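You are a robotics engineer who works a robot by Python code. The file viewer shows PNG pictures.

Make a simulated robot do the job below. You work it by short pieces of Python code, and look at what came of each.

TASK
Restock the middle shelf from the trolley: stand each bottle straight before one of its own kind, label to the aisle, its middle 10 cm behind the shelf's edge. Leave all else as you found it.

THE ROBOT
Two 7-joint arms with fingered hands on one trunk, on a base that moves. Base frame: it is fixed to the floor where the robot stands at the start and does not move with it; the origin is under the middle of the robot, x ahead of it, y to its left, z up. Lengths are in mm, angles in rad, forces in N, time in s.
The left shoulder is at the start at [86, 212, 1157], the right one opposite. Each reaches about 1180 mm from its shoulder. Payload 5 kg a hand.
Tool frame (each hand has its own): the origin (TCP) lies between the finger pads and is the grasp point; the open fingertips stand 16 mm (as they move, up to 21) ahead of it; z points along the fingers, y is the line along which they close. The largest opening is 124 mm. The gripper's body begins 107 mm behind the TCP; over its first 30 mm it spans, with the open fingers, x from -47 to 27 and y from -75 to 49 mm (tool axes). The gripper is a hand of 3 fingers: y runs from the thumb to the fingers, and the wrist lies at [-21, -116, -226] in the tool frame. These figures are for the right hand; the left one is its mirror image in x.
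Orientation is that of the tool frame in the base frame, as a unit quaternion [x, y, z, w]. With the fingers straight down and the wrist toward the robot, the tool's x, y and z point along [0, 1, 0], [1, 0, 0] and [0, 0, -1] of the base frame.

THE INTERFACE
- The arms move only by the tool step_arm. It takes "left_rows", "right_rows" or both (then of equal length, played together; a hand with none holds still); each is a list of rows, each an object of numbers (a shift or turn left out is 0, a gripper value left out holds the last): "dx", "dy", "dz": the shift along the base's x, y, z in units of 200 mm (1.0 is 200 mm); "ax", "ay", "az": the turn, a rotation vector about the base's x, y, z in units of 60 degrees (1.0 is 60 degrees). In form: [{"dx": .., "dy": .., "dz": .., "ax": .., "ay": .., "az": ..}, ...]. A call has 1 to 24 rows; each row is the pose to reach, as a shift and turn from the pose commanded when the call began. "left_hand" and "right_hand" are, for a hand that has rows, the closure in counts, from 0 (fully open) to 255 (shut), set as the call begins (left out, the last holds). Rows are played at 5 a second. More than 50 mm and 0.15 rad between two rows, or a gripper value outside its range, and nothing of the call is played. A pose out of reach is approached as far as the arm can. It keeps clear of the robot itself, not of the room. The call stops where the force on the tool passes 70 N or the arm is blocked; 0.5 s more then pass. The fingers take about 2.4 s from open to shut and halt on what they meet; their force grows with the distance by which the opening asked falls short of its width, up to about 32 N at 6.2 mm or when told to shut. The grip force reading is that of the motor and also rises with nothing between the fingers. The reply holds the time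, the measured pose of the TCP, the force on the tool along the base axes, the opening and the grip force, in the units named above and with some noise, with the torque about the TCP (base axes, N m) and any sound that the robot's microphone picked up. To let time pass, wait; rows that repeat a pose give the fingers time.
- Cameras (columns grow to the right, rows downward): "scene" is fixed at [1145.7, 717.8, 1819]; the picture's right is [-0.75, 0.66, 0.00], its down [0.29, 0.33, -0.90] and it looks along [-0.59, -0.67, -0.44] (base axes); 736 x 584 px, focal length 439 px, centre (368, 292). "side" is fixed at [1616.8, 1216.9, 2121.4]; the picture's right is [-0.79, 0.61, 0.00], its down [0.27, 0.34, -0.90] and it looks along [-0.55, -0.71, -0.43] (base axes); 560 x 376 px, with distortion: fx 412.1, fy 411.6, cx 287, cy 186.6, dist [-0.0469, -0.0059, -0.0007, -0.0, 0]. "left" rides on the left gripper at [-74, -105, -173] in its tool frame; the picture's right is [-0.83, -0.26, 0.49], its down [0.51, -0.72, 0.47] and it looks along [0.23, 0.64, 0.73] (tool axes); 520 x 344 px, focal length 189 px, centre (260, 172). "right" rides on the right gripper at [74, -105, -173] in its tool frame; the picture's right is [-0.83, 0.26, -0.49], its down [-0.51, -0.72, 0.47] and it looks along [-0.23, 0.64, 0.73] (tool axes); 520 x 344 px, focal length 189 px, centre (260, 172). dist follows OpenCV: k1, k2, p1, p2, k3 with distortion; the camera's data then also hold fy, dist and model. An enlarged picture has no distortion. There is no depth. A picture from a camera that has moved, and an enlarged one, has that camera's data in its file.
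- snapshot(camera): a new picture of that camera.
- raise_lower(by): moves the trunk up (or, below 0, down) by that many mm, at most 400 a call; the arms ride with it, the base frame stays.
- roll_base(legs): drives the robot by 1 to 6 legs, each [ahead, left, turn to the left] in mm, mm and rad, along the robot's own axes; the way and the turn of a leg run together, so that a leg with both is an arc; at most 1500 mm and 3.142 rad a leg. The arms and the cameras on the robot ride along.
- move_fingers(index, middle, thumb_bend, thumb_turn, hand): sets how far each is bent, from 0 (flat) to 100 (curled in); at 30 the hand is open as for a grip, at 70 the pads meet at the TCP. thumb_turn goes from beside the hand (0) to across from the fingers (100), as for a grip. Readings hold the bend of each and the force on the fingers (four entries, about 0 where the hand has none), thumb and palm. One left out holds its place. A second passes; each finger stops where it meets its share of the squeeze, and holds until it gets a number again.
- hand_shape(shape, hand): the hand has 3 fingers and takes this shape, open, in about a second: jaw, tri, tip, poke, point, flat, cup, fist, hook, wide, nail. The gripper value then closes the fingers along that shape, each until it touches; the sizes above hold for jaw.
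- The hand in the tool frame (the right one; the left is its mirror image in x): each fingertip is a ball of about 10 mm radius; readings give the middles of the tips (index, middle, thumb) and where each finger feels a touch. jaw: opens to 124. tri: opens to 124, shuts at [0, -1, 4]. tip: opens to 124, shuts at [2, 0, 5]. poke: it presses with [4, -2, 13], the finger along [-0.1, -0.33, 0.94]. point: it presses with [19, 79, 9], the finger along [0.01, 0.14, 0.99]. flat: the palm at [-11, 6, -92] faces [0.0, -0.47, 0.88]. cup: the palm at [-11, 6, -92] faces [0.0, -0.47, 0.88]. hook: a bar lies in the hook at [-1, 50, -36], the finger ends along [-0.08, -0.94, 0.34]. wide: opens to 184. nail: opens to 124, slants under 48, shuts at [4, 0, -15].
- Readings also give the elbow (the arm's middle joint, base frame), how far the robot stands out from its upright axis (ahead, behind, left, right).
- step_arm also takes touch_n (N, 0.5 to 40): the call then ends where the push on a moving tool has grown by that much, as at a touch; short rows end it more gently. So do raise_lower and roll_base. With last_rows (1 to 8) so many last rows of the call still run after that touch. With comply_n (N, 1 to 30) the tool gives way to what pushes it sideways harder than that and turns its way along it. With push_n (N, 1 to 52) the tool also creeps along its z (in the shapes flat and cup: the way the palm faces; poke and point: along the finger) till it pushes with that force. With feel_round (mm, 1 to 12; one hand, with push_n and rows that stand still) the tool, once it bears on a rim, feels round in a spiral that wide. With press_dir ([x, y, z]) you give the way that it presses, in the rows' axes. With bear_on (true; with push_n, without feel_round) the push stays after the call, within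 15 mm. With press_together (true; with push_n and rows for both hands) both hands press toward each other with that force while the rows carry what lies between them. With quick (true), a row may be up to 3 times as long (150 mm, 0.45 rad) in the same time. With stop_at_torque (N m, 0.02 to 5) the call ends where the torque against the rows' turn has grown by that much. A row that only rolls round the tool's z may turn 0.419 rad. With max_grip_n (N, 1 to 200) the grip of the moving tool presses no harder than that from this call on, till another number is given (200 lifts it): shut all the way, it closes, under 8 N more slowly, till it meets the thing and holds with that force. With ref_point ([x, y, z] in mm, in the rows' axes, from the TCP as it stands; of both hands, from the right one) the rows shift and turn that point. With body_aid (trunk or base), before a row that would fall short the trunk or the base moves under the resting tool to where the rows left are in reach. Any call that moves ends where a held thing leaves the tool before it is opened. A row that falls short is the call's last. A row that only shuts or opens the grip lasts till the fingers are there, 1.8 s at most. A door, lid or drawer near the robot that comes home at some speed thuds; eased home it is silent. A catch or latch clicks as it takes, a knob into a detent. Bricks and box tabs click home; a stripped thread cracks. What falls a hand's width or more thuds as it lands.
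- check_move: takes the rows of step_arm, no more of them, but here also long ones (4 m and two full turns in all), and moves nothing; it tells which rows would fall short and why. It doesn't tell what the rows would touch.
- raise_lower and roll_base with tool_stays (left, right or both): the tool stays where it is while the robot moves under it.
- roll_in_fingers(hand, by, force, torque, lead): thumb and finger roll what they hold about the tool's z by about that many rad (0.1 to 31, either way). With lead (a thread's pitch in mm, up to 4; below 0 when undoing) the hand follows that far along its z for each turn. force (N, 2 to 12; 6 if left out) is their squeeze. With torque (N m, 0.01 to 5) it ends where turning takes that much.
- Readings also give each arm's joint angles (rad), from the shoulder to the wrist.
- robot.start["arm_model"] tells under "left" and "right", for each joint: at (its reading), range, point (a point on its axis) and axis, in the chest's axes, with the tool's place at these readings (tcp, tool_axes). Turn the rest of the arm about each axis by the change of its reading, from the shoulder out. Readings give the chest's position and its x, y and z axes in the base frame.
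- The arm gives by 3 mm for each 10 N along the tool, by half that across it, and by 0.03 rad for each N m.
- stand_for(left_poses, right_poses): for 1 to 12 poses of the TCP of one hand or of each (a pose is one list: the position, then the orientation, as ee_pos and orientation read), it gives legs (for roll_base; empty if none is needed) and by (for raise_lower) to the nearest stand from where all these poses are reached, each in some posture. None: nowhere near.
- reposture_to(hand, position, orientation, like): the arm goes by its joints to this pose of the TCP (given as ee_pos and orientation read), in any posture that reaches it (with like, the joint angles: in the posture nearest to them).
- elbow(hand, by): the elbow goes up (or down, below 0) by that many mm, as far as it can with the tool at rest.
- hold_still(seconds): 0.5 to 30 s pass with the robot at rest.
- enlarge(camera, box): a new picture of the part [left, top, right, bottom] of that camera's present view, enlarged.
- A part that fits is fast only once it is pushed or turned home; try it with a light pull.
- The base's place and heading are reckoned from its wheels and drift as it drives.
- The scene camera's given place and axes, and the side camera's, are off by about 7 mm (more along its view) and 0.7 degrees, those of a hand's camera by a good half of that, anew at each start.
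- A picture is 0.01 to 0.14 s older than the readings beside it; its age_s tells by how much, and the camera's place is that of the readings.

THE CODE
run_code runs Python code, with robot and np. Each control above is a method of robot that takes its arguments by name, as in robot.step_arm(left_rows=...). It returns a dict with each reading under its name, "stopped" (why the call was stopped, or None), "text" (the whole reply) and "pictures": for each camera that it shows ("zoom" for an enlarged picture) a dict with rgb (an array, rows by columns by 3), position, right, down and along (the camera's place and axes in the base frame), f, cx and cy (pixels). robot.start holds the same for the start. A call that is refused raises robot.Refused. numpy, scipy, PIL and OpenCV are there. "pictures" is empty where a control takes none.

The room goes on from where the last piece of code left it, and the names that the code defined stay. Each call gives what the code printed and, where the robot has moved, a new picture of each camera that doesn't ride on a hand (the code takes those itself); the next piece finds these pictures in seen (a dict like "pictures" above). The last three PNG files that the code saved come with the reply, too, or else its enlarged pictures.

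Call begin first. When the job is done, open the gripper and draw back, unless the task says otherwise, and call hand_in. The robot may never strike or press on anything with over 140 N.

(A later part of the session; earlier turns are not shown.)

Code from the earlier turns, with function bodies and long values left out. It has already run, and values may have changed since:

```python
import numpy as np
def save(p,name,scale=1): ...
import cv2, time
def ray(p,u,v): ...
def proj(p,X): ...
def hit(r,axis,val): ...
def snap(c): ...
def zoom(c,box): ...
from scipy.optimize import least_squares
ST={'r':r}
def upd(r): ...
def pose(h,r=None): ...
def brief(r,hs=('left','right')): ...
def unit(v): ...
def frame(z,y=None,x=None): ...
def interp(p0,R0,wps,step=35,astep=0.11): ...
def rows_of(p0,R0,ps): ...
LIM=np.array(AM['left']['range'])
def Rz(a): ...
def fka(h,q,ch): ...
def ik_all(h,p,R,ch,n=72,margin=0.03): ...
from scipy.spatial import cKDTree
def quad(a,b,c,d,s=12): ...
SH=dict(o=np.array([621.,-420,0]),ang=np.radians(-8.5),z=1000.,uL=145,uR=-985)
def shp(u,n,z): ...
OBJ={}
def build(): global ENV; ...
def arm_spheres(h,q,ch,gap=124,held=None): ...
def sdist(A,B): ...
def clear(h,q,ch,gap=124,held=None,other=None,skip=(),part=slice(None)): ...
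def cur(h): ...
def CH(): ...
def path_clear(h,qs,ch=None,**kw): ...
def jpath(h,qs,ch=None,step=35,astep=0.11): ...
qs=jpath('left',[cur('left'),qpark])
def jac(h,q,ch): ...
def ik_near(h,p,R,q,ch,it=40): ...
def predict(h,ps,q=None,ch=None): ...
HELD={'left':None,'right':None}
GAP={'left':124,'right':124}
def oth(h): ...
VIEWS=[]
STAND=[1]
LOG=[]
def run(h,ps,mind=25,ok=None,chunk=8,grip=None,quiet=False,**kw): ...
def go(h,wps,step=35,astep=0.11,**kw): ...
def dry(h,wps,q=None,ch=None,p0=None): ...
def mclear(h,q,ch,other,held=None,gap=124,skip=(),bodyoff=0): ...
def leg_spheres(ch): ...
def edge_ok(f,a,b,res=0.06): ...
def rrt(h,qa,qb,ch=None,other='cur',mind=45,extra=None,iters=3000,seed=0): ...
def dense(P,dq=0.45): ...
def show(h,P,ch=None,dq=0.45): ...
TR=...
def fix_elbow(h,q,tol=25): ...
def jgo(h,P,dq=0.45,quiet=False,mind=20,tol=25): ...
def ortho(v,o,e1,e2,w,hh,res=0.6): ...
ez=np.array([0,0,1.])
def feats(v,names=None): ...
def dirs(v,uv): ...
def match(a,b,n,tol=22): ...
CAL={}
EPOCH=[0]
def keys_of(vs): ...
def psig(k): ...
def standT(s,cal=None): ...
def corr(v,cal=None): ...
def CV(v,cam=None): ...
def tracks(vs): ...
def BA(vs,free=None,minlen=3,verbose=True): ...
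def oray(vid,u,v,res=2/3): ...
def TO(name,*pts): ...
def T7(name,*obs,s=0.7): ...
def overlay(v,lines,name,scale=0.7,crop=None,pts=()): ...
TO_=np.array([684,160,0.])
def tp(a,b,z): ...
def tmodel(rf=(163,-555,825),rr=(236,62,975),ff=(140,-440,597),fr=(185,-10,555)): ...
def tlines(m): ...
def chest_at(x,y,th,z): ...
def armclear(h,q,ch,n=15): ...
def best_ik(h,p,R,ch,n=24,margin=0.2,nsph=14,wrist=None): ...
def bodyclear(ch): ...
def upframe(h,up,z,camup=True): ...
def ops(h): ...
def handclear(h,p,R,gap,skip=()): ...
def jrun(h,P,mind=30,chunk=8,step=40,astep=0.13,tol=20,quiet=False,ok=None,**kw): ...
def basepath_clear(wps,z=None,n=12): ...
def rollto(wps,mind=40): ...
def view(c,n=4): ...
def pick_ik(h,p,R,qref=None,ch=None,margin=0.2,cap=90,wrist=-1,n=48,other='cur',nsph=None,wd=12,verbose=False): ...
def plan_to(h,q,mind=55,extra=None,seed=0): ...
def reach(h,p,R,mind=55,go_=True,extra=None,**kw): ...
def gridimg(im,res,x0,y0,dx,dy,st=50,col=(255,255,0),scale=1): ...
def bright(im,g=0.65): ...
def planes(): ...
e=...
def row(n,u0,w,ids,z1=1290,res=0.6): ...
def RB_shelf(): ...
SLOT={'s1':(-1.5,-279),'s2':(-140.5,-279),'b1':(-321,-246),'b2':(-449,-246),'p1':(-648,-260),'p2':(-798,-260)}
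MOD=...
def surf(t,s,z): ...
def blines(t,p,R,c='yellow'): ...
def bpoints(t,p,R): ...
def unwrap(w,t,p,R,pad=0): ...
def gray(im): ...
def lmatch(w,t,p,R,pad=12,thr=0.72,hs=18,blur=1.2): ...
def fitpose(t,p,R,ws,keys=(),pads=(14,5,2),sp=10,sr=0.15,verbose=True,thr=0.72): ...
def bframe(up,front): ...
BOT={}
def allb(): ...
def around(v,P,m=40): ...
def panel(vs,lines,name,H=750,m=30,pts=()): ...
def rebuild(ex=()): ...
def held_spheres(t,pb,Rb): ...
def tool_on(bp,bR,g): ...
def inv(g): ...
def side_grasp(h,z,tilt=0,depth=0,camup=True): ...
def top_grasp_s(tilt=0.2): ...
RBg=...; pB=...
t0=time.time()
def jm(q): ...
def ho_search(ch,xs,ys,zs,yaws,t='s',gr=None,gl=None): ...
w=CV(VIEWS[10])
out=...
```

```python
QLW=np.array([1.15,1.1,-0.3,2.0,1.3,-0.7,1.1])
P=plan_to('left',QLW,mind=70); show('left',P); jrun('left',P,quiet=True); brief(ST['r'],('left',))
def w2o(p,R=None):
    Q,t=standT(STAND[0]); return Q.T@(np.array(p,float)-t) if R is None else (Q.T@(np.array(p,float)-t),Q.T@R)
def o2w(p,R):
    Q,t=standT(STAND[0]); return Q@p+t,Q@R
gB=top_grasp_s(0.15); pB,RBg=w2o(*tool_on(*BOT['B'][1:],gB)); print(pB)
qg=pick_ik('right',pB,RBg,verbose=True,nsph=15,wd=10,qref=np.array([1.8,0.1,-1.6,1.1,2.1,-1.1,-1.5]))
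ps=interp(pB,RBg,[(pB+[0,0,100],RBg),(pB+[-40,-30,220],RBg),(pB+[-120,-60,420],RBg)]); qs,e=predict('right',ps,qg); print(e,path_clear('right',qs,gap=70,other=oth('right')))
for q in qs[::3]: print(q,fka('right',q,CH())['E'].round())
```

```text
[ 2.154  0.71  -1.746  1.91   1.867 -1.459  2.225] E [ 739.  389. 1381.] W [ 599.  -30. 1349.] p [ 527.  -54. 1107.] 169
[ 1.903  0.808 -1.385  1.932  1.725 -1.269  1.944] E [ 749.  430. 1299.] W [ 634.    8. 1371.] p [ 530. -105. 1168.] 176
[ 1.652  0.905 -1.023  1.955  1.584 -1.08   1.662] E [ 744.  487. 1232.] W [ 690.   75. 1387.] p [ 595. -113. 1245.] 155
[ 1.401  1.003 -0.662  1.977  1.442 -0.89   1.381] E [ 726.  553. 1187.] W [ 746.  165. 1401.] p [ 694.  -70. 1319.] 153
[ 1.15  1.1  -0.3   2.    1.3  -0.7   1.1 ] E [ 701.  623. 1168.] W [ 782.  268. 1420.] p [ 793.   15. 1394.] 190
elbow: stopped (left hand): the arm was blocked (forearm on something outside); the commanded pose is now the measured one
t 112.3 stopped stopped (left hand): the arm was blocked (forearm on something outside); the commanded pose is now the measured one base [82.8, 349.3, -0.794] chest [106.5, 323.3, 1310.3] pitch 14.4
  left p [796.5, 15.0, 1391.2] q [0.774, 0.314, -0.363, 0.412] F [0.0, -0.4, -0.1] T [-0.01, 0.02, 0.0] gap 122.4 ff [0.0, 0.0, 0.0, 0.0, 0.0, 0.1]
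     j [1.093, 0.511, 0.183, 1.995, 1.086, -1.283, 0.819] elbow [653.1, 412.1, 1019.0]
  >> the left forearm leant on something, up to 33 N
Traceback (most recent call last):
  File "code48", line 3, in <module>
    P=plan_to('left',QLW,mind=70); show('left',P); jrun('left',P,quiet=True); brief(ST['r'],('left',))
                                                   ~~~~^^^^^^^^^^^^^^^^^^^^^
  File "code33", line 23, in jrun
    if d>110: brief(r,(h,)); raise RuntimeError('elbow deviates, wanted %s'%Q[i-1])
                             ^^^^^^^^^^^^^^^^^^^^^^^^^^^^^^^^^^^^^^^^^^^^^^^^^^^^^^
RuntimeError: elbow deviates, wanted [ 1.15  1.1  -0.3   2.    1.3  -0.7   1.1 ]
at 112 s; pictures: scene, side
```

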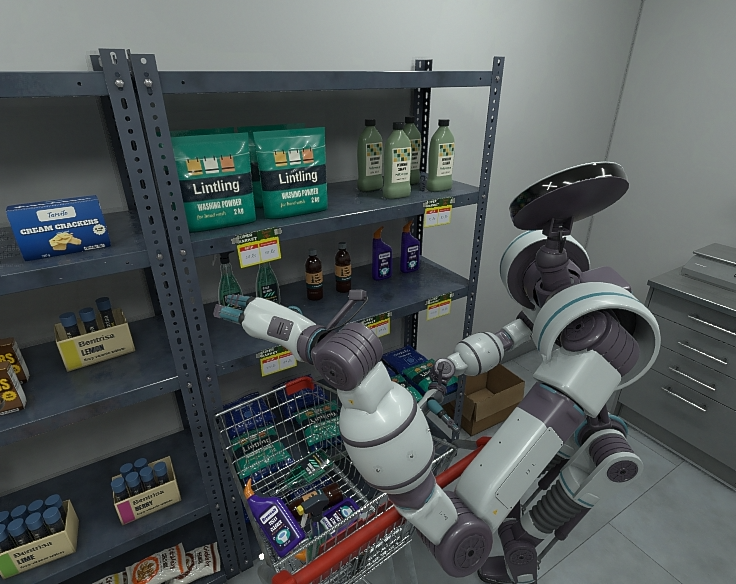

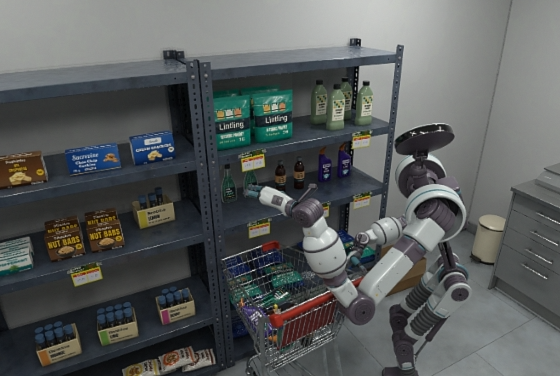

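```python
for h,qa,qp,qb,ch,c in LOG[-5:]:
    print(h,len(c),'from',qa,fka(h,qa,ch)['E'].round(),'\n   pred',qp,fka(h,qp,ch)['E'].round(),'\n   got ',qb,fka(h,qb,ch)['E'].round())
print(ST['r']['text'])
z=zoom('scene',[200,370,520,584]); save(z,'a.png',1.5)
print(clear('left',cur('left'),CH()))
```

```text
left 6 from [ 2.405  0.613 -2.108  1.887  2.009 -1.649  2.506] [ 709.  370. 1476.] 
   pred [ 2.272  0.713 -1.881  1.917  1.936 -1.246  2.085] [ 731.  401. 1424.] 
   got  [ 2.253  0.709 -1.868  1.908  1.929 -1.264  2.084] [ 732.  397. 1418.]
left 5 from [ 2.089  0.738 -1.651  1.913  1.826 -1.393  2.133] [ 744.  398. 1359.] 
   pred [ 1.993  0.901 -1.475  1.95   1.754 -1.     1.764] [ 750.  474. 1326.] 
   got  [ 1.976  0.897 -1.452  1.941  1.745 -1.019  1.758] [ 750.  472. 1322.]
left 4 from [ 1.78   0.869 -1.218  1.939  1.655 -1.145  1.777] [ 748.  464. 1264.] 
   pred [ 1.695  1.05  -1.081  1.967  1.577 -0.804  1.487] [ 738.  553. 1257.] 
   got  [ 1.709  1.052 -1.091  1.969  1.574 -0.805  1.492] [ 738.  553. 1260.]
left 5 from [ 1.48   0.962 -0.784  1.969  1.484 -0.967  1.484] [ 734.  528. 1198.] 
   pred [ 1.35   1.22  -0.609  1.999  1.362 -0.57   1.198] [ 705.  649. 1228.] 
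   got  [ 1.332  1.206 -0.586  1.997  1.342 -0.586  1.199] [ 706.  644. 1222.]
left 1 from [ 1.218  1.122 -0.412  1.997  1.319 -0.686  1.161] [ 705.  622. 1184.] 
   pred [ 1.193  1.155 -0.385  2.002  1.312 -0.637  1.129] [ 701.  637. 1190.] 
   got  [ 1.192  1.152 -0.384  1.997  1.309 -0.635  1.124] [ 701.  636. 1188.]
time: 112.3
left_ee_pos: [796.5, 15.0, 1391.2]
left_orientation: [0.774, 0.314, -0.363, 0.412]
left_force: [0.0, -0.4, -0.1]
left_ft_torque: [-0.01, 0.02, 0.0]
left_finger_gap: 122.4
left_grasp_force: 0.0
left_shape: jaw
left_bend: [32.0, 30.0, 30.0, 97.0]
left_finger forces: [0.0, 0.0, 0.0, 0.0, 0.0, 0.1]
left_fingertips: [[-9.0, 65.1, 6.6], [15.7, 72.0, 3.5], [-0.1, -71.8, 1.4]]
left_joint angles: [1.093, 0.511, 0.183, 1.995, 1.086, -1.283, 0.819]
left_elbow: [653.1, 412.1, 1019.0]
left hand out of reach, approached as far as the arm can: row 1
right_ee_pos: [276.2, 67.8, 754.8]
right_orientation: [0.747, 0.287, 0.43, -0.418]
right_force: [0.3, -0.3, -0.9]
right_ft_torque: [0.02, 0.0, -0.01]
right_finger_gap: 124.0
right_grasp_force: 0.2
right_shape: jaw
right_bend: [30.0, 30.0, 30.0, 97.0]
right_finger forces: [0.0, 0.0, 0.1, 0.0, 0.0, 0.1]
right_fingertips: [[8.8, 70.9, 3.6], [-16.3, 71.8, 5.1], [-0.3, -72.3, 1.6]]
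right_joint angles: [-0.066, 0.688, -0.314, 2.079, 1.485, -0.737, 0.443]
right_elbow: [-328.8, 41.7, 949.7]
the left forearm leant on something, up to 33 N
trunk travel left (down, up): [-491.0, 72.0]
robot x, y, heading: [82.8, 349.3, -0.794]
stands out: [824.0, 260.0, 559.0, 601.0]
chest position: [106.5, 323.3, 1310.3]
chest axes: [[0.6553, -0.6667, -0.355], [0.7132, 0.701, 0.0], [0.2489, -0.2532, 0.9349]]
stops so far: 2, the hardest at 79 N
stopped (left hand): the arm was blocked (forearm on something outside); the commanded pose is now the measured one
{'shelf': (407, 27), 'trolley': (-3, 7), 'floor': (933, 7), 'chassis': (480, 7), 'stock': (461, 27), 'bottles': (285, 7), 'body': (239, 4)}
at 112 s; pictures: a.png
```

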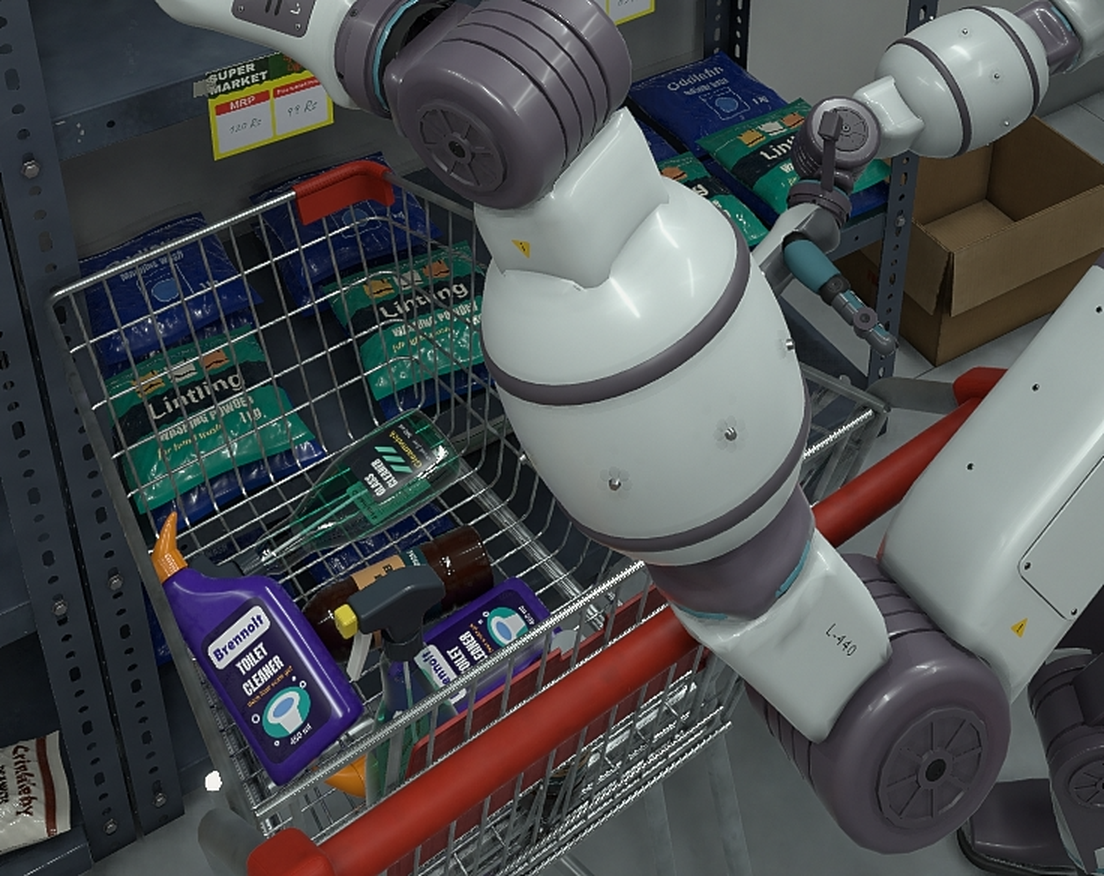

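```python
def sweep(h,sign,q=None,ch=None,dphi=0.03):
    ch=ch or CH(); q=cur(h) if q is None else q; k0=fka(h,q,ch); out=[q]; prev=None
    for it in range(400):
        k,J=jac(h,q,ch); nv=np.linalg.svd(J)[2][-1]
        if prev is None:
            if (fka(h,q+0.01*nv,ch)['E'][2]-k['E'][2])*sign<0: nv=-nv
        elif nv@prev<0: nv=-nv
        prev=nv; qn=q+nv*dphi*2
        if np.any(qn<LIM[:,0]) or np.any(qn>LIM[:,1]): break
        q,e=ik_near(h,k0['p'],k0['R'],qn,ch); out.append(q)
        if it>20 and np.linalg.norm(fka(h,q,ch)['E']-k0['E'])<12: break
    return out
def safe_elbow(h,by,mind=30,verbose=False):
    ch=CH(); Q=sweep(h,np.sign(by)); Z=np.array([fka(h,q,ch)['E'][2] for q in Q]); zt=Z[0]+by
    near=np.flatnonzero(np.abs(Z-zt)<45); last=near.max() if len(near) else int(np.argmin(np.abs(Z-zt)))
    o=oth(h); c=[mclear(h,q,ch,o,HELD[h],GAP[h],skip=('bottles',)) for q in Q[:last+2]]
    ca=[min(armclear(h,q,ch,14),sdist(arm_spheres(h,q,ch)[0][:14],o).min()) for q in Q[:last+2]]
    if verbose: print('sweep',len(Q),'to',last,'z',Z[:last+2:3].round(),'clear',np.round(ca[::3]))
    if min(ca)<min(mind,ca[0]-1): 
        if verbose: print('elbow move refused')
        return False
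    r=upd(robot.elbow(hand=h,by=float(by)))
    if r['stopped']: brief(r,(h,)); raise RuntimeError('elbow stopped')
    return True
def jrun(h,P,mind=30,chunk=8,step=40,astep=0.13,tol=45,quiet=False,ok=None,**kw):
    ch=CH(); Q=jpath(h,P,ch,step,astep)[1:]; KK=[fka(h,q,ch) for q in Q]; i=0; p0,R0=pose(h); ok=ok or {}
    while i<len(Q):
        left=len(Q)-i; n=left if left<=chunk else min(chunk,(left+1)//2); c=[(k['p'],k['R']) for k in KK[i:i+n]]
        while n>0:
            qs,e=predict(h,c[:n]); pc=path_clear(h,qs,gap=GAP[h],held=HELD[h],other=oth(h))
            bad=[nm for nm,(d,_,_2) in pc.items() if d<ok.get(nm,mind)]
            dev=np.linalg.norm(fka(h,qs[-1],CH())['E']-KK[i+n-1]['E'])
            if not bad and e<0.02 and (dev<90 or n<=2): break
            n-=1
        if n==0: brief(ST['r'],(h,)); raise RuntimeError('jrun refused at %d/%d: %s err %.3f'%(i,len(Q),pc,e))
        qa=cur(h); r=upd(robot.step_arm(**{h+'_rows':rows_of(p0,R0,c[:n])},**kw)); LOG.append((h,qa,qs[-1],cur(h),CH(),c[:n])); i+=n
        if r['stopped']: brief(r,(h,)); raise RuntimeError('stopped: '+r['stopped'])
        p0,R0=c[n-1]; e=np.linalg.norm(pose(h)[0]-p0)
        if e>12: brief(r,(h,)); raise RuntimeError('OFF by %.1f'%e)
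        E=np.array(r[h+'_elbow']); Et=KK[i-1]['E']; k=fka(h,cur(h),CH()); tv=unit(np.cross(k['W']-k['S'],E-k['S'])); along=(Et-E)@tv; did=None
        if np.linalg.norm(Et-E)>tol and abs(tv[2])>0.15 and along*tv[2]*(Et[2]-E[2])>0 and abs(Et[2]-E[2])>15:
            did=safe_elbow(h,Et[2]-E[2],mind=45); r=ST['r']
        d=np.linalg.norm(np.array(r[h+'_elbow'])-Et)
        if not quiet: print('  %d/%d elbow %.0f->%.0f (%s) dq %.2f'%(i,len(Q),np.linalg.norm(Et-E),d,did,np.abs(cur(h)-Q[i-1]).max()))
    if not quiet: brief(r,(h,))
    return r
Q=sweep('left',-1,q=LOG[-1][3]); print('down sweep from before:',np.array([fka('left',q,CH())['E'] for q in Q[::4]]).round().tolist())
p,R=pose('left'); go('left',[(p+[0,60,30],R),(p+[0,130,60],R)],step=20,ok={'trolley':-5})
print(safe_elbow('left',150,verbose=True)); brief(ST['r'],('left',)); print(clear('left',cur('left'),CH()))
```

```text
down sweep from before: [[701.0, 636.0, 1188.0], [699.0, 606.0, 1146.0], [694.0, 566.0, 1104.0], [684.0, 516.0, 1066.0], [669.0, 461.0, 1037.0], [651.0, 402.0, 1017.0], [631.0, 341.0, 1009.0], [608.0, 281.0, 1011.0], [584.0, 225.0, 1024.0], [560.0, 174.0, 1047.0], [537.0, 130.0, 1076.0], [515.0, 93.0, 1111.0], [495.0, 63.0, 1150.0]]
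pred err 0.000 q [ 1.103  0.659  0.385  2.033  1.295 -1.433  0.85 ] E [ 679.  476. 1053.] {'shelf': (423, 27, 0), 'trolley': (4, 7, 0), 'floor': (937, 7, 0), 'chassis': (488, 7, 0), 'stock': (476, 27, 0), 'bottles': (293, 7, 0), 'body': (240, 4, 0), 'other': (356, 0, 0)}
t 114.6 stopped None base [82.8, 349.4, -0.794] chest [106.3, 322.9, 1310.6] pitch 14.4
  left p [798.3, 143.6, 1453.1] q [0.774, 0.314, -0.363, 0.412] F [-0.5, -0.2, 0.3] T [-0.01, -0.02, 0.02] gap 122.4 ff [0.0, 0.1, 0.0, 0.0, 0.0, 0.0]
     j [1.112, 0.653, 0.384, 2.03, 1.288, -1.442, 0.85] elbow [679.1, 472.8, 1054.2]
sweep 66 to 22 z [1054. 1065. 1082. 1105. 1133. 1165. 1201. 1238.] clear [ 56. 105. 152. 177. 195. 213. 225. 236.]
True
t 116.9 stopped None base [82.8, 349.4, -0.794] chest [106.5, 323.2, 1310.3] pitch 14.4
  left p [797.7, 144.6, 1452.9] q [0.774, 0.314, -0.363, 0.412] F [-0.1, -0.3, 1.1] T [-0.06, 0.01, -0.02] gap 122.4 ff [0.0, 0.1, 0.1, 0.0, 0.1, 0.1]
     j [0.798, 1.285, 0.18, 2.032, 1.649, -0.744, 0.93] elbow [659.0, 720.9, 1203.1]
{'shelf': (535, 27), 'trolley': (225, 1), 'floor': (1116, 7), 'chassis': (765, 2), 'stock': (588, 27), 'bottles': (623, 3), 'body': (282, 4)}
at 117 s; pictures: scene, side
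```

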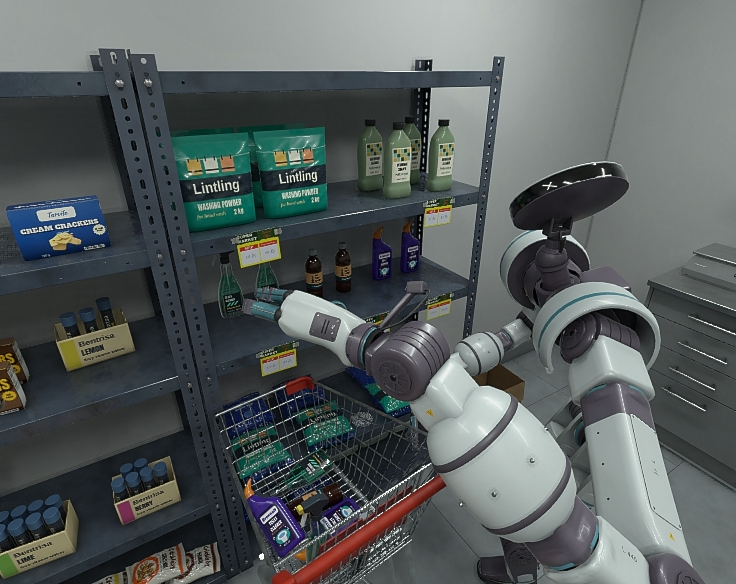

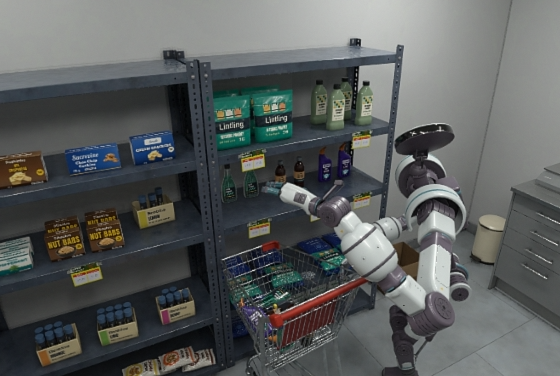

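```python
p,R=pose('left'); S=fka('left',cur('left'),CH())['S']
go('left',[(S+Rz(a)@(p-S)+[0,0,-a*150],Rz(a)@R) for a in (0.2,0.4,0.6)])
EPOCH[0]=1
def zoomv(c,box):
    z=zoom(c,box); z['cam']=c; z['stand']=STAND[0]; return CV(z)
def zoom_on(c,P,m=8):
    b=snap(c); b['cam']=c; b['stand']=STAND[0]; uv=proj(CV(b),P); H,W=b['rgb'].shape[:2]
    lo=np.clip(uv.min(0)-m,0,[W-10,H-10]); hi=np.clip(uv.max(0)+m,10,[W,H]); return zoomv(c,[*np.floor(lo),*np.ceil(hi)])
def lab_pts(t,p,R,pad=10):
    s0,s1,z0,z1=MOD[t]['lab']; return np.array([[s,-MOD[t]['ht'],z] for s in (-35-pad,35+pad) for z in (z0-pad,z1+pad)])@R.T+p
for k in 'FE':
    w=zoom_on('scene',lab_pts(*BOT[k],pad=25)); p,R=fitpose(*BOT[k],[w],pads=(22,8,3),sp=20,sr=0.05); print(k,'moved',(p-BOT[k][1]).round(1))
gB=top_grasp_s(0.15); pB,RBg=w2o(*tool_on(*BOT['B'][1:],gB)); print(pB)
qg=pick_ik('right',pB,RBg,verbose=True,nsph=15,wd=10,qref=np.array([1.8,0.1,-1.6,1.1,2.1,-1.1,-1.5]))
ps=interp(pB,RBg,[(pB+[0,0,100],RBg),(pB+[-40,-30,220],RBg),(pB+[-120,-60,420],RBg)]); qs,e=predict('right',ps,qg); print(e,path_clear('right',qs,gap=70,other=oth('right')))
for q in qs[::2]: print(q,fka('right',q,CH())['E'].round(),fka('right',q,CH())['p'].round())
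```

```text
pred err 0.000 q [ 0.243  0.814  1.247  2.086  1.36  -1.23   0.769] E [ 518.  736. 1000.] {'shelf': (568, 27, 0), 'trolley': (199, 2, 10), 'floor': (916, 7, 11), 'chassis': (664, 7, 11), 'stock': (621, 27, 0), 'bottles': (561, 7, 11), 'body': (252, 4, 11), 'other': (366, 0, 11)}
t 120.5 stopped None base [82.8, 349.4, -0.794] chest [106.4, 323.3, 1310.5] pitch 14.4
  left p [881.6, 495.8, 1363.6] q [0.647, 0.529, -0.227, 0.501] F [0.2, 0.2, 0.4] T [0.01, 0.01, 0.0] gap 122.4 ff [0.0, 0.0, 0.0, 0.1, 0.0, 0.0]
     j [0.272, 0.806, 1.237, 2.089, 1.349, -1.253, 0.771] elbow [522.0, 726.9, 996.3]
p base [775.1 -27.7 597.6] up [ 0.062 -0.888  0.456] front [0.504 0.422 0.753] n [(277, 0.03)] keys []
F moved [-1.2 -6.3 -0.2]
s base [ 513.5 -214.9  619.2] up [ 1.     0.011 -0.023] front [0.02  0.182 0.983] n [(172, 0.01)] keys []
E moved [-1.2 -4.3 -0.2]
Traceback (most recent call last):
  File "code51", line 14, in <module>
    gB=top_grasp_s(0.15); pB,RBg=w2o(*tool_on(*BOT['B'][1:],gB)); print(pB)
                                 ^^^
NameError: name 'w2o' is not defined
at 120 s; pictures: scene, side, 310_zoom.png, 312_zoom.png
```

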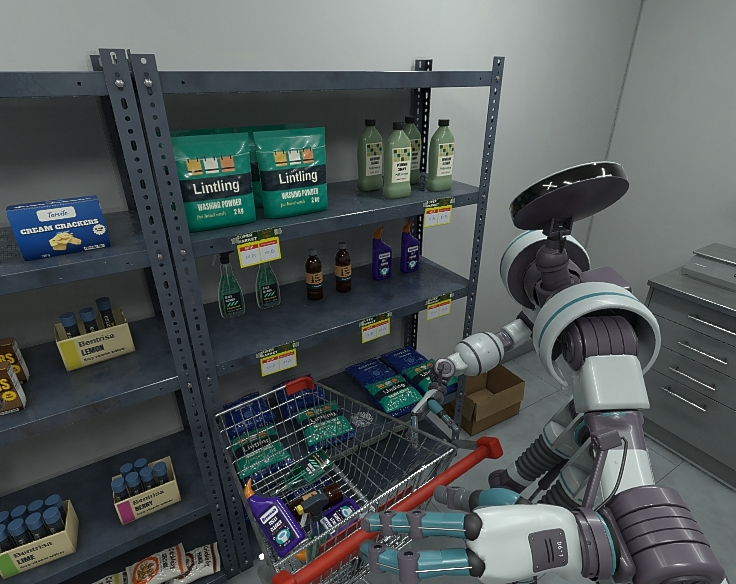

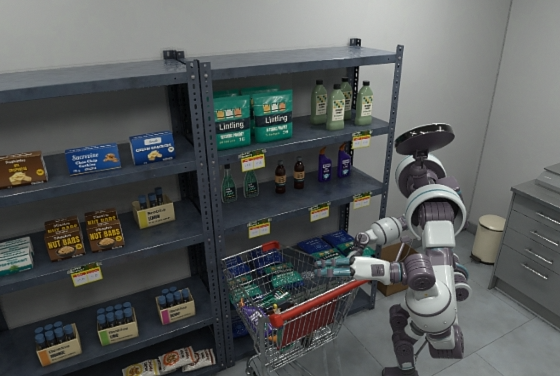

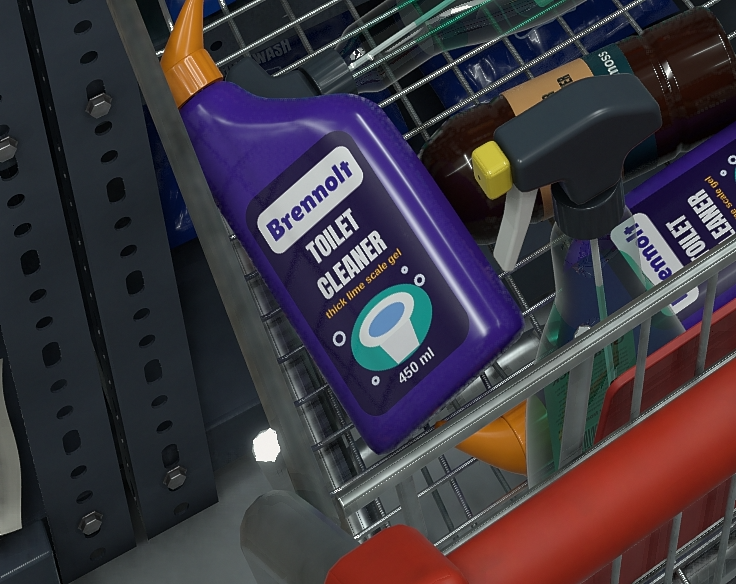

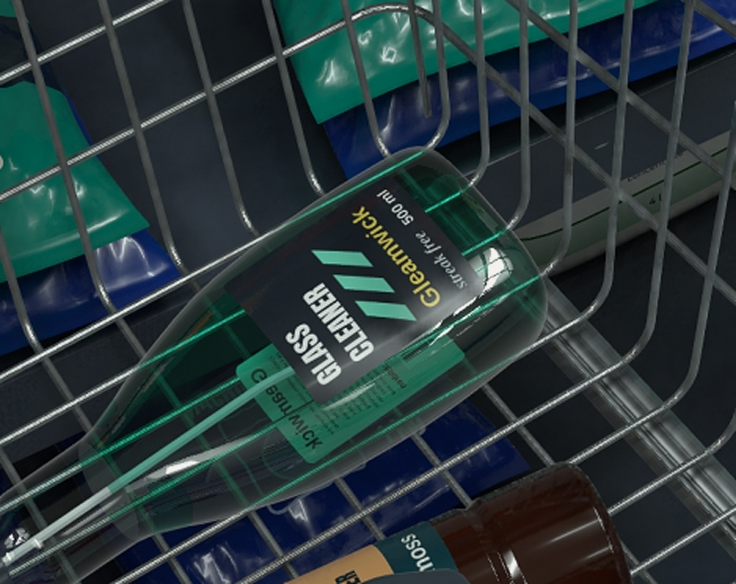

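```python
dT=np.array([-1,-6,0.]); TO_=TO_+dT
for k in ('rim','flo','handle'): TR[k]=[np.array(p)+dT for p in TR[k]]
for k in BOT: BOT[k]=(BOT[k][0],BOT[k][1]+dT,BOT[k][2])
rebuild(ex=('B',))
def w2o(p,R=None):
    Q,t=standT(STAND[0]); return Q.T@(np.array(p,float)-t) if R is None else (Q.T@(np.array(p,float)-t),Q.T@R)
def o2w(p,R):
    Q,t=standT(STAND[0]); return Q@p+t,Q@R
def build_o():
    # the collision model in the present odometry frame
    global ENV
    build0(); Q,t=standT(STAND[0]); ENV={k:cKDTree((tr.data-t)@Q) for k,tr in ENV.items()}
build0=build; build=build_o; build()
gB=top_grasp_s(0.15); pB,RBg=w2o(*tool_on(*BOT['B'][1:],gB)); print(pB)
qg=pick_ik('right',pB,RBg,verbose=True,nsph=15,wd=10,qref=np.array([1.8,0.1,-1.6,1.1,2.1,-1.1,-1.5]))
ps=interp(pB,RBg,[(pB+[0,0,100],RBg),(pB+[-40,-30,220],RBg),(pB+[-120,-60,420],RBg)]); qs,e=predict('right',ps,qg); print(e,path_clear('right',qs,gap=70,other=oth('right')))
for q in qs[::2]: print(q,fka('right',q,CH())['E'].round(),fka('right',q,CH())['p'].round())
P=plan_to('right',qs[6],mind=60); show('right',P)
```

```text
[738.76   46.222 818.257]
ik [ 1.631  0.063 -1.691  1.075  2.102 -1.01  -1.548] clear 133 E [ 292. -160. 1156.]
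1.7434817466995303e-05 {'shelf': (-23, 7, 13), 'trolley': (92, 28, 0), 'floor': (834, 22, 0), 'chassis': (307, 31, 0), 'stock': (30, 7, 13), 'bottles': (117, 27, 0), 'body': (196, 4, 0), 'other': (339, 0, 0)}
[ 1.672  0.081 -1.683  1.123  2.109 -1.02  -1.505] [ 291. -170. 1175.] [739.  46. 852.]
[ 1.751  0.107 -1.661  1.198  2.128 -1.048 -1.43 ] [ 288. -185. 1213.] [739.  46. 918.]
[ 1.821  0.176 -1.637  1.3    2.15  -1.077 -1.371] [ 266. -211. 1248.] [719.  31. 978.]
[ 1.888  0.237 -1.608  1.376  2.18  -1.117 -1.325] [ 245. -230. 1281.] [ 699.   16. 1038.]
[ 1.952  0.293 -1.579  1.448  2.211 -1.153 -1.276] [ 223. -245. 1312.] [ 676.    8. 1095.]
[ 2.013  0.342 -1.545  1.5    2.248 -1.197 -1.234] [ 202. -256. 1341.] [ 653.   -1. 1153.]
[ 2.074  0.384 -1.509  1.533  2.291 -1.248 -1.198] [ 181. -263. 1370.] [ 630.   -9. 1210.]
[ 0.057  0.605 -0.251  1.937  1.767 -0.971  0.12 ] E [-281.   38.  913.] W [ 116. -141.  829.] p [297.  31. 780.] 92
[ 0.18   0.522 -0.185  1.797  2.05  -1.205 -0.203] E [-226.   28.  886.] W [ 146. -205.  823.] p [311. -12. 835.] 69
[ 0.303  0.438 -0.12   1.657  2.332 -1.439 -0.525] E [-167.   15.  867.] W [ 175. -263.  821.] p [311. -64. 901.] 70
[ 0.593  0.133 -0.196  1.74   2.212 -1.541 -0.696] E [ 28.  20. 849.] W [ 384. -212.  974.] p [ 446.   21. 1054.] 65
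[ 0.917  0.159 -0.549  1.649  2.204 -1.435 -0.853] E [121. -75. 915.] W [ 523. -159. 1082.] p [ 544.   94. 1102.] 83
[ 1.241  0.185 -0.902  1.558  2.196 -1.329 -1.01 ] E [ 192. -152. 1017.] W [ 608. -100. 1161.] p [ 609.  147. 1100.] 93
[ 1.564  0.211 -1.255  1.467  2.188 -1.223 -1.167] E [ 234. -204. 1143.] W [ 654.  -78. 1209.] p [ 658.  130. 1062.] 87
[ 1.888  0.237 -1.608  1.376  2.18  -1.117 -1.325] E [ 245. -230. 1281.] W [ 672. -114. 1255.] p [ 699.   16. 1038.] 56
at 120 s; pictures: none, as the robot has not moved
```

```python
def lift_eval(h,p,R,wps,ch,margin=0.2,wrist=-1,n=24,top=4):
    c=[(armclear(h,q,ch,14),q) for q in ik_all(h,p,R,ch,n,margin) if q[1]<1.5 and q[5]*wrist>0.2]; c.sort(key=lambda a:-a[0]); best=(-999,None,None,None)
    for c0,q in c[:top]:
        if c0<best[0]: break
        qs,e=predict(h,interp(p,R,wps,50,0.15),q,ch)
        if e>0.01: continue
        m=min([c0]+[armclear(h,x,ch,14) for x in qs]); j=min(jm(x) for x in qs)
        if min(m,100)+60*min(j,0.4)>min(best[0],100)+60*min(best[1] or 0,0.4): best=(m,j,q,qs[-1])
    return best
tA=BOT['A']; capA=tA[1]+tA[2][:,2]*196; RA=frame([-0.15,0.22,-1],y=[1,-0.1,0]); print(capA,handclear('right',capA,RA,60,skip=('bottles',)))
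t0=time.time()
for x in (60,140):
  for y in (400,470,540):
    for th in (-0.35,-0.6,-0.8):
        ch=chest_at(x,y,th,1311); bc=bodyclear(ch)
        b=lift_eval('right',pB,RBg,[(pB+[0,0,100],RBg),(pB+[-100,0,400],RBg),([400,50,1230],RBg)],ch)
        a=lift_eval('right',capA,RA,[(capA+[0,-50,100],RA),(capA+[-30,-80,400],RA),([400,50,1180],RA)],ch)
        print(x,y,th,round(bc),'B',round(b[0]),b[1] and round(b[1],2),b[2],'A',round(a[0]),a[1] and round(a[1],2),a[2])
print(time.time()-t0)
```

```text
[638.962 128.513 748.374] 34.65927322019745
60 400 -0.35 215 B 27 0.23 [ 1.224  0.557 -0.941  1.312  1.621 -1.264 -1.393] A -41 0.0 [ 1.137  0.723 -1.25   1.823  0.721 -1.016  0.905]
60 400 -0.6 204 B 16 0.14 [ 1.849  0.235 -2.092  1.092  2.639 -0.858 -1.804] A -2 0.12 [ 1.827  0.347 -2.155  1.68   0.877 -0.579  1.339]
60 400 -0.8 185 B 39 0.14 [ 1.789 -0.039 -2.043  0.868  2.605 -0.991 -1.835] A 58 0.2 [ 1.931  0.031 -2.312  1.558  1.013 -0.417  1.348]
60 470 -0.35 234 B 4 0.34 [ 1.255  0.592 -0.931  1.201  1.687 -1.313 -1.519] A -20 0.11 [ 1.683  0.799 -1.952  1.773  0.865 -0.638  1.152]
60 470 -0.6 244 B 70 0.33 [ 1.375  0.251 -1.029  0.956  1.641 -1.379 -1.62 ] A 14 0.22 [ 1.844  0.423 -2.17   1.626  1.01  -0.5    1.148]
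60 470 -0.8 224 B 76 0.11 [ 1.765 -0.049 -2.052  0.678  2.655 -1.131 -1.948] A 55 0.21 [ 1.938  0.1   -2.331  1.497  1.211 -0.346  1.09 ]
60 540 -0.35 262 B 48 0.47 [ 1.601  0.686 -1.577  1.052  2.232 -1.123 -1.77 ] A 51 0.03 [ 1.931  0.766 -2.31   1.7    0.973 -0.39   1.183]
60 540 -0.6 286 B 83 0.28 [ 1.436  0.241 -1.028  0.759  1.689 -1.436 -1.775] A 48 0.34 [ 1.855  0.484 -2.184  1.549  1.215 -0.433  0.89 ]
60 540 -0.8 271 B -999 None None A 52 0.25 [ 1.939  0.155 -2.349  1.41   1.534 -0.299  0.713]
140 400 -0.35 139 B -56 0.09 [ 1.289  0.777 -1.197  1.562  1.777 -1.064 -1.334] A -999 None None
140 400 -0.6 138 B -10 0.14 [ 1.901  0.392 -2.134  1.385  2.575 -0.724 -1.752] A -999 None None
140 400 -0.8 119 B 26 0.18 [ 1.846  0.147 -2.065  1.222  2.539 -0.835 -1.761] A 64 0.01 [ 1.959  0.133 -2.354  1.773  0.716 -0.471  1.617]
140 470 -0.35 163 B 2 0.21 [ 1.106  0.729 -0.843  1.46   1.662 -1.3   -1.438] A -999 None None
140 470 -0.6 186 B 30 0.13 [ 1.899  0.425 -2.147  1.273  2.647 -0.834 -1.875] A 19 0.07 [ 1.866  0.541 -2.226  1.826  0.781 -0.529  1.343]
140 470 -0.8 166 B 67 0.14 [ 1.839  0.168 -2.074  1.092  2.603 -0.949 -1.879] A 49 0.18 [ 1.823  0.333 -2.156  1.713  0.947 -0.534  1.13 ]
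140 540 -0.35 197 B 64 0.35 [ 1.796  0.84  -1.955  1.331  2.459 -0.922 -1.838] A 47 0.12 [ 1.692  1.002 -2.002  1.881  0.851 -0.569  1.068]
140 540 -0.6 218 B 72 0.37 [ 1.748  0.495 -1.869  1.127  2.407 -1.04  -1.841] A 53 0.08 [ 1.886  0.61  -2.243  1.749  0.959 -0.438  1.108]
140 540 -0.8 220 B 85 0.4 [ 1.49   0.203 -1.302  0.914  1.866 -1.357 -1.752] A 47 0.31 [ 1.837  0.393 -2.162  1.63   1.148 -0.464  0.875]
10.130022048950195
at 120 s; pictures: none, as the robot has not moved
```

```python
r=rollto([(115,540,ST['r']['robot x, y, heading'][2])]); build()
pB,RBg=w2o(*tool_on(*BOT['B'][1:],gB)); wpB=[(pB+[0,0,100],RBg),(pB+[-100,0,400],RBg),([400,50,1230],RBg)]
b=lift_eval('right',pB,RBg,wpB,CH(),n=48,top=10); print(b)
ps=interp(pB,RBg,wpB); qs,e=predict('right',ps,b[2]); 
for q in qs[::2]: print(q,fka('right',q,CH())['E'].round(),fka('right',q,CH())['p'].round(),round(mclear('right',q,CH(),oth('right'))))
P=plan_to('right',qs[6],mind=65); show('right',P)
```

```text
{'left': (210, 'trolley', 2, [85.73, 366.73, -0.79]), 'right': (92, 'trolley', 27, [112.07, 522.67, -0.79]), 'body': (148, [85.73, 366.73, -0.79])}
stand 6 [112.3, 543.2, -0.796]
(np.float64(96.23221949478244), np.float64(0.2365611952866309), array([ 1.753,  0.119, -1.945,  0.788,  2.526, -1.165, -1.956]), array([ 2.453,  0.94 , -1.918,  1.915,  2.572, -1.282, -1.491]))
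[ 1.801  0.145 -1.943  0.852  2.53  -1.164 -1.915] [ 305.  -10. 1227.] [739.  46. 852.] 66
[ 1.89   0.184 -1.934  0.946  2.541 -1.177 -1.845] [ 294.  -25. 1269.] [739.  46. 918.] 78
[ 1.978  0.257 -1.929  1.085  2.548 -1.173 -1.776] [ 266.  -46. 1311.] [719.  46. 978.] 91
[ 2.062  0.318 -1.919  1.188  2.56  -1.186 -1.717] [ 240.  -60. 1350.] [ 699.   46. 1038.] 112
[ 2.141  0.369 -1.905  1.265  2.577 -1.213 -1.664] [ 215.  -68. 1386.] [ 679.   46. 1098.] 153
[ 2.217  0.413 -1.887  1.319  2.599 -1.253 -1.617] [ 191.  -72. 1418.] [ 659.   46. 1158.] 171
[ 2.289  0.448 -1.867  1.351  2.626 -1.302 -1.572] [ 169.  -72. 1448.] [ 639.   46. 1218.] 170
[ 2.335  0.591 -1.881  1.544  2.611 -1.267 -1.542] [ 101.  -91. 1455.] [ 571.   47. 1222.] 141
[ 2.381  0.73  -1.896  1.709  2.596 -1.256 -1.518] [  33. -101. 1456.] [ 502.   48. 1225.] 117
[ 2.428  0.869 -1.911  1.851  2.579 -1.267 -1.499] [ -35. -102. 1451.] [ 434.   49. 1228.] 101
[ 0.033  0.722 -0.231  2.077  1.419 -0.819  0.006] E [-281.  196.  947.] W [132.  46. 891.] p [310. 173. 761.] 76
[ 0.132  0.757 -0.146  2.077  1.354 -0.902 -0.431] E [-264.  158.  953.] W [143. -17. 951.] p [312.  72. 783.] 70
[ 0.232  0.791 -0.061  2.077  1.288 -0.984 -0.867] E [-248.  122.  963.] W [ 147.  -71. 1020.] p [312. -37. 830.] 65
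[ 0.331  0.826  0.024  2.076  1.223 -1.067 -1.304] E [-234.   88.  978.] W [ 142. -114. 1096.] p [ 307. -141.  904.] 75
[ 0.356  0.805  0.031  2.1    1.247 -1.019 -1.332] E [-223.   87.  972.] W [ 149. -108. 1111.] p [ 333. -138.  937.] 67
[ 0.413  0.68   0.025  2.148  1.373 -0.808 -1.3  ] E [-177.  103.  934.] W [ 178.  -82. 1123.] p [ 414.  -97. 1029.] 131
[ 0.807  0.601 -0.39   1.936  1.615 -0.87  -1.42 ] E [-43.  26. 954.] W [ 347.  -82. 1133.] p [ 572.   -0. 1045.] 118
[ 1.202  0.522 -0.805  1.725  1.856 -0.933 -1.54 ] E [  80.  -37. 1036.] W [ 500.  -49. 1176.] p [ 676.   99. 1067.] 113
[ 1.596  0.442 -1.22   1.513  2.097 -0.995 -1.661] E [ 173.  -73. 1167.] W [ 609.  -23. 1232.] p [ 731.  137. 1078.] 69
[ 1.824  0.391 -1.512  1.371  2.279 -1.063 -1.71 ] E [ 211.  -76. 1255.] W [ 651.  -31. 1250.] p [ 733.  119. 1061.] 79
[ 2.051  0.339 -1.803  1.23   2.46  -1.131 -1.759] E [ 232.  -65. 1349.] W [ 671.  -69. 1292.] p [ 727.   52. 1076.] 127
[ 2.062  0.318 -1.919  1.188  2.56  -1.186 -1.717] E [ 240.  -60. 1350.] W [ 672.  -84. 1255.] p [ 699.   46. 1038.] 112
at 123 s; pictures: scene, side
```

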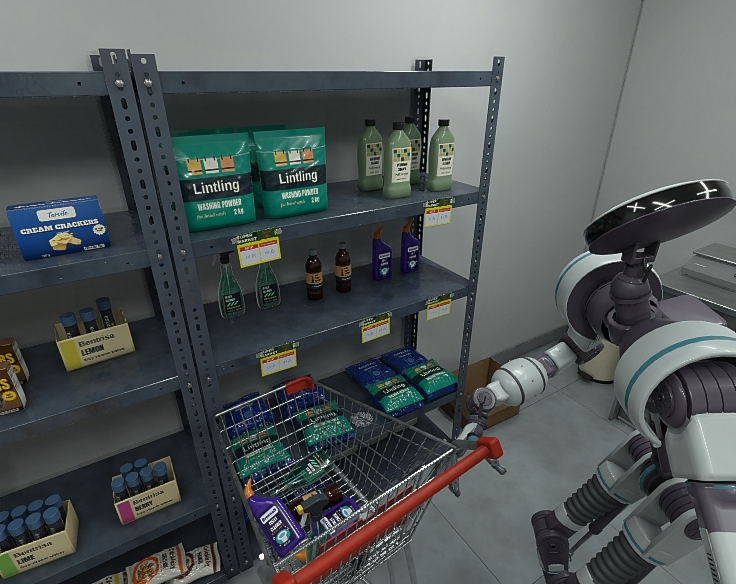

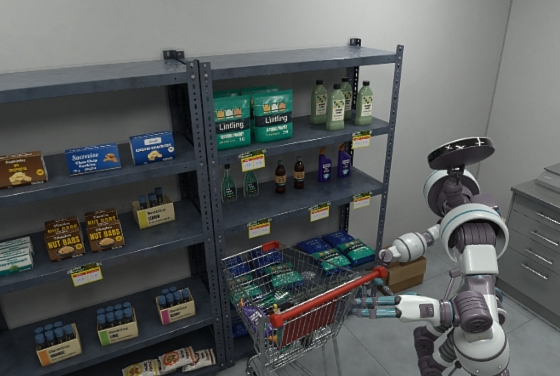

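```python
r=jrun('right',P,chunk=6)
v11=view('right'); save(v11,'a.png',0.7)
```

```text
6/45 elbow 33->33 (None) dq 0.08
  12/45 elbow 76->4 (True) dq 0.02
  18/45 elbow 61->11 (True) dq 0.03
  24/45 elbow 13->13 (None) dq 0.03
  30/45 elbow 36->36 (None) dq 0.08
  33/45 elbow 74->5 (True) dq 0.01
  36/45 elbow 72->4 (True) dq 0.02
  39/45 elbow 75->6 (True) dq 0.02
  43/45 elbow 85->5 (True) dq 0.03
  45/45 elbow 26->26 (None) dq 0.12
t 144.4 stopped None base [112.6, 542.8, -0.794] chest [138.3, 516.1, 1309.7] pitch 14.5
  right p [701.3, 44.0, 1040.4] q [0.058, 0.995, 0.034, 0.077] F [0.9, 0.4, -0.8] T [-0.01, 0.0, -0.01] gap 124.1 ff [0.0, 0.1, 0.0, 0.0, 0.0, 0.1]
     j [2.0, 0.337, -1.796, 1.176, 2.45, -1.236, -1.669] elbow [235.8, -64.3, 1324.6]
at 144 s; pictures: scene, side, a.png
```

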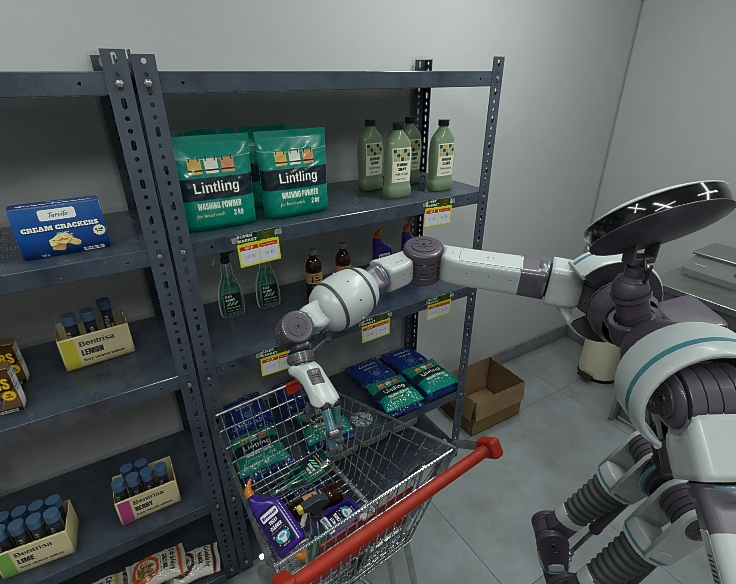

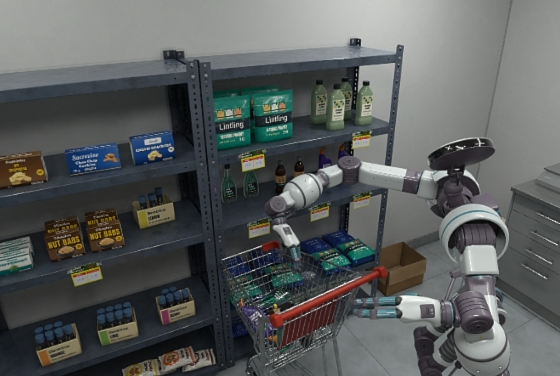

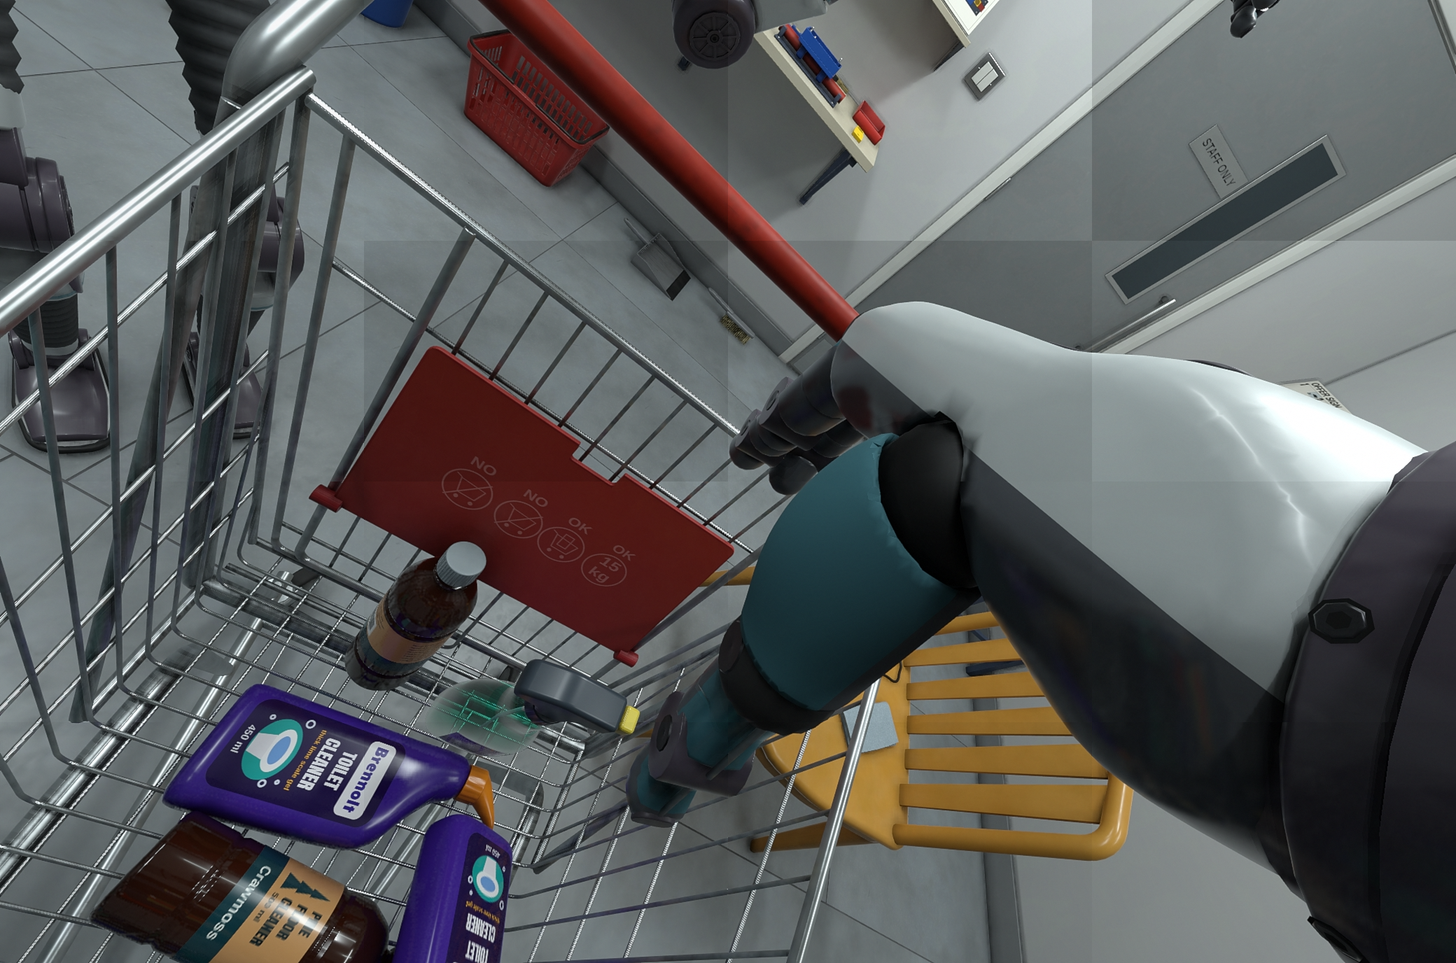

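```python
def register(vs,objs,pads=(16,5,2),verbose=True):
    s=STAND[0]; d0=CAL[('stand',s)].copy()
    for pad in pads:
        obs=[]
        for v in vs:
            w=CV(v)
            for t,p,R in objs:
                o=lmatch(w,t,p,R,pad)
                if len(o)>10: obs.append((v,np.array([a for a,b in o])@R.T+p,np.array([b for a,b in o])))
        def res(x,sep=False):
            CAL[('stand',s)]=d0+x[:3]; o=[]
            for v,P,U in obs:
                w=CV(v); Pz=P+[0,0,x[3]]; o.append(((proj(w,Pz)-U)*(((Pz-w['position'])@w['along'])/w['f'])[:,None]).ravel()/np.sqrt(len(P))*3)
            if sep: return o
            return np.concatenate(o+[x/[10,10,0.008,1.0]])
        x=least_squares(res,np.zeros(4),loss='soft_l1',f_scale=0.3,x_scale=[1,1,.002,1]).x; o=res(x,True)
    Q,t=standT(s); c=np.mean([P.mean(0) for v,P,U in obs],0); CAL[('stand',s)]=d0; Q0,t0=standT(s); CAL[('stand',s)]=d0+x[:3]
    if verbose: print('stand',s,CAL[('stand',s)]*[1,1,1e3],'dz %.1f'%x[3],'shift at objects',((Q@c+t)-(Q0@c+t0)).round(1),[(len(a)//2,round(float(np.median(np.abs(a))*np.sqrt(len(a)/2)/3),2)) for a in o])
    build()
register([v11],[BOT[k] for k in 'CDF'])
overlay(v11,allb(),'a.png',2.0,crop=[440,730,1000,1250])
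```

```text
stand 6 [ -5.31  -12.447   6.937] dz -0.2 shift at objects [-2.5 -5.2  0. ] [(279, 0.26), (102, 0.37), (196, 0.32)]
at 144 s; pictures: a.png
```

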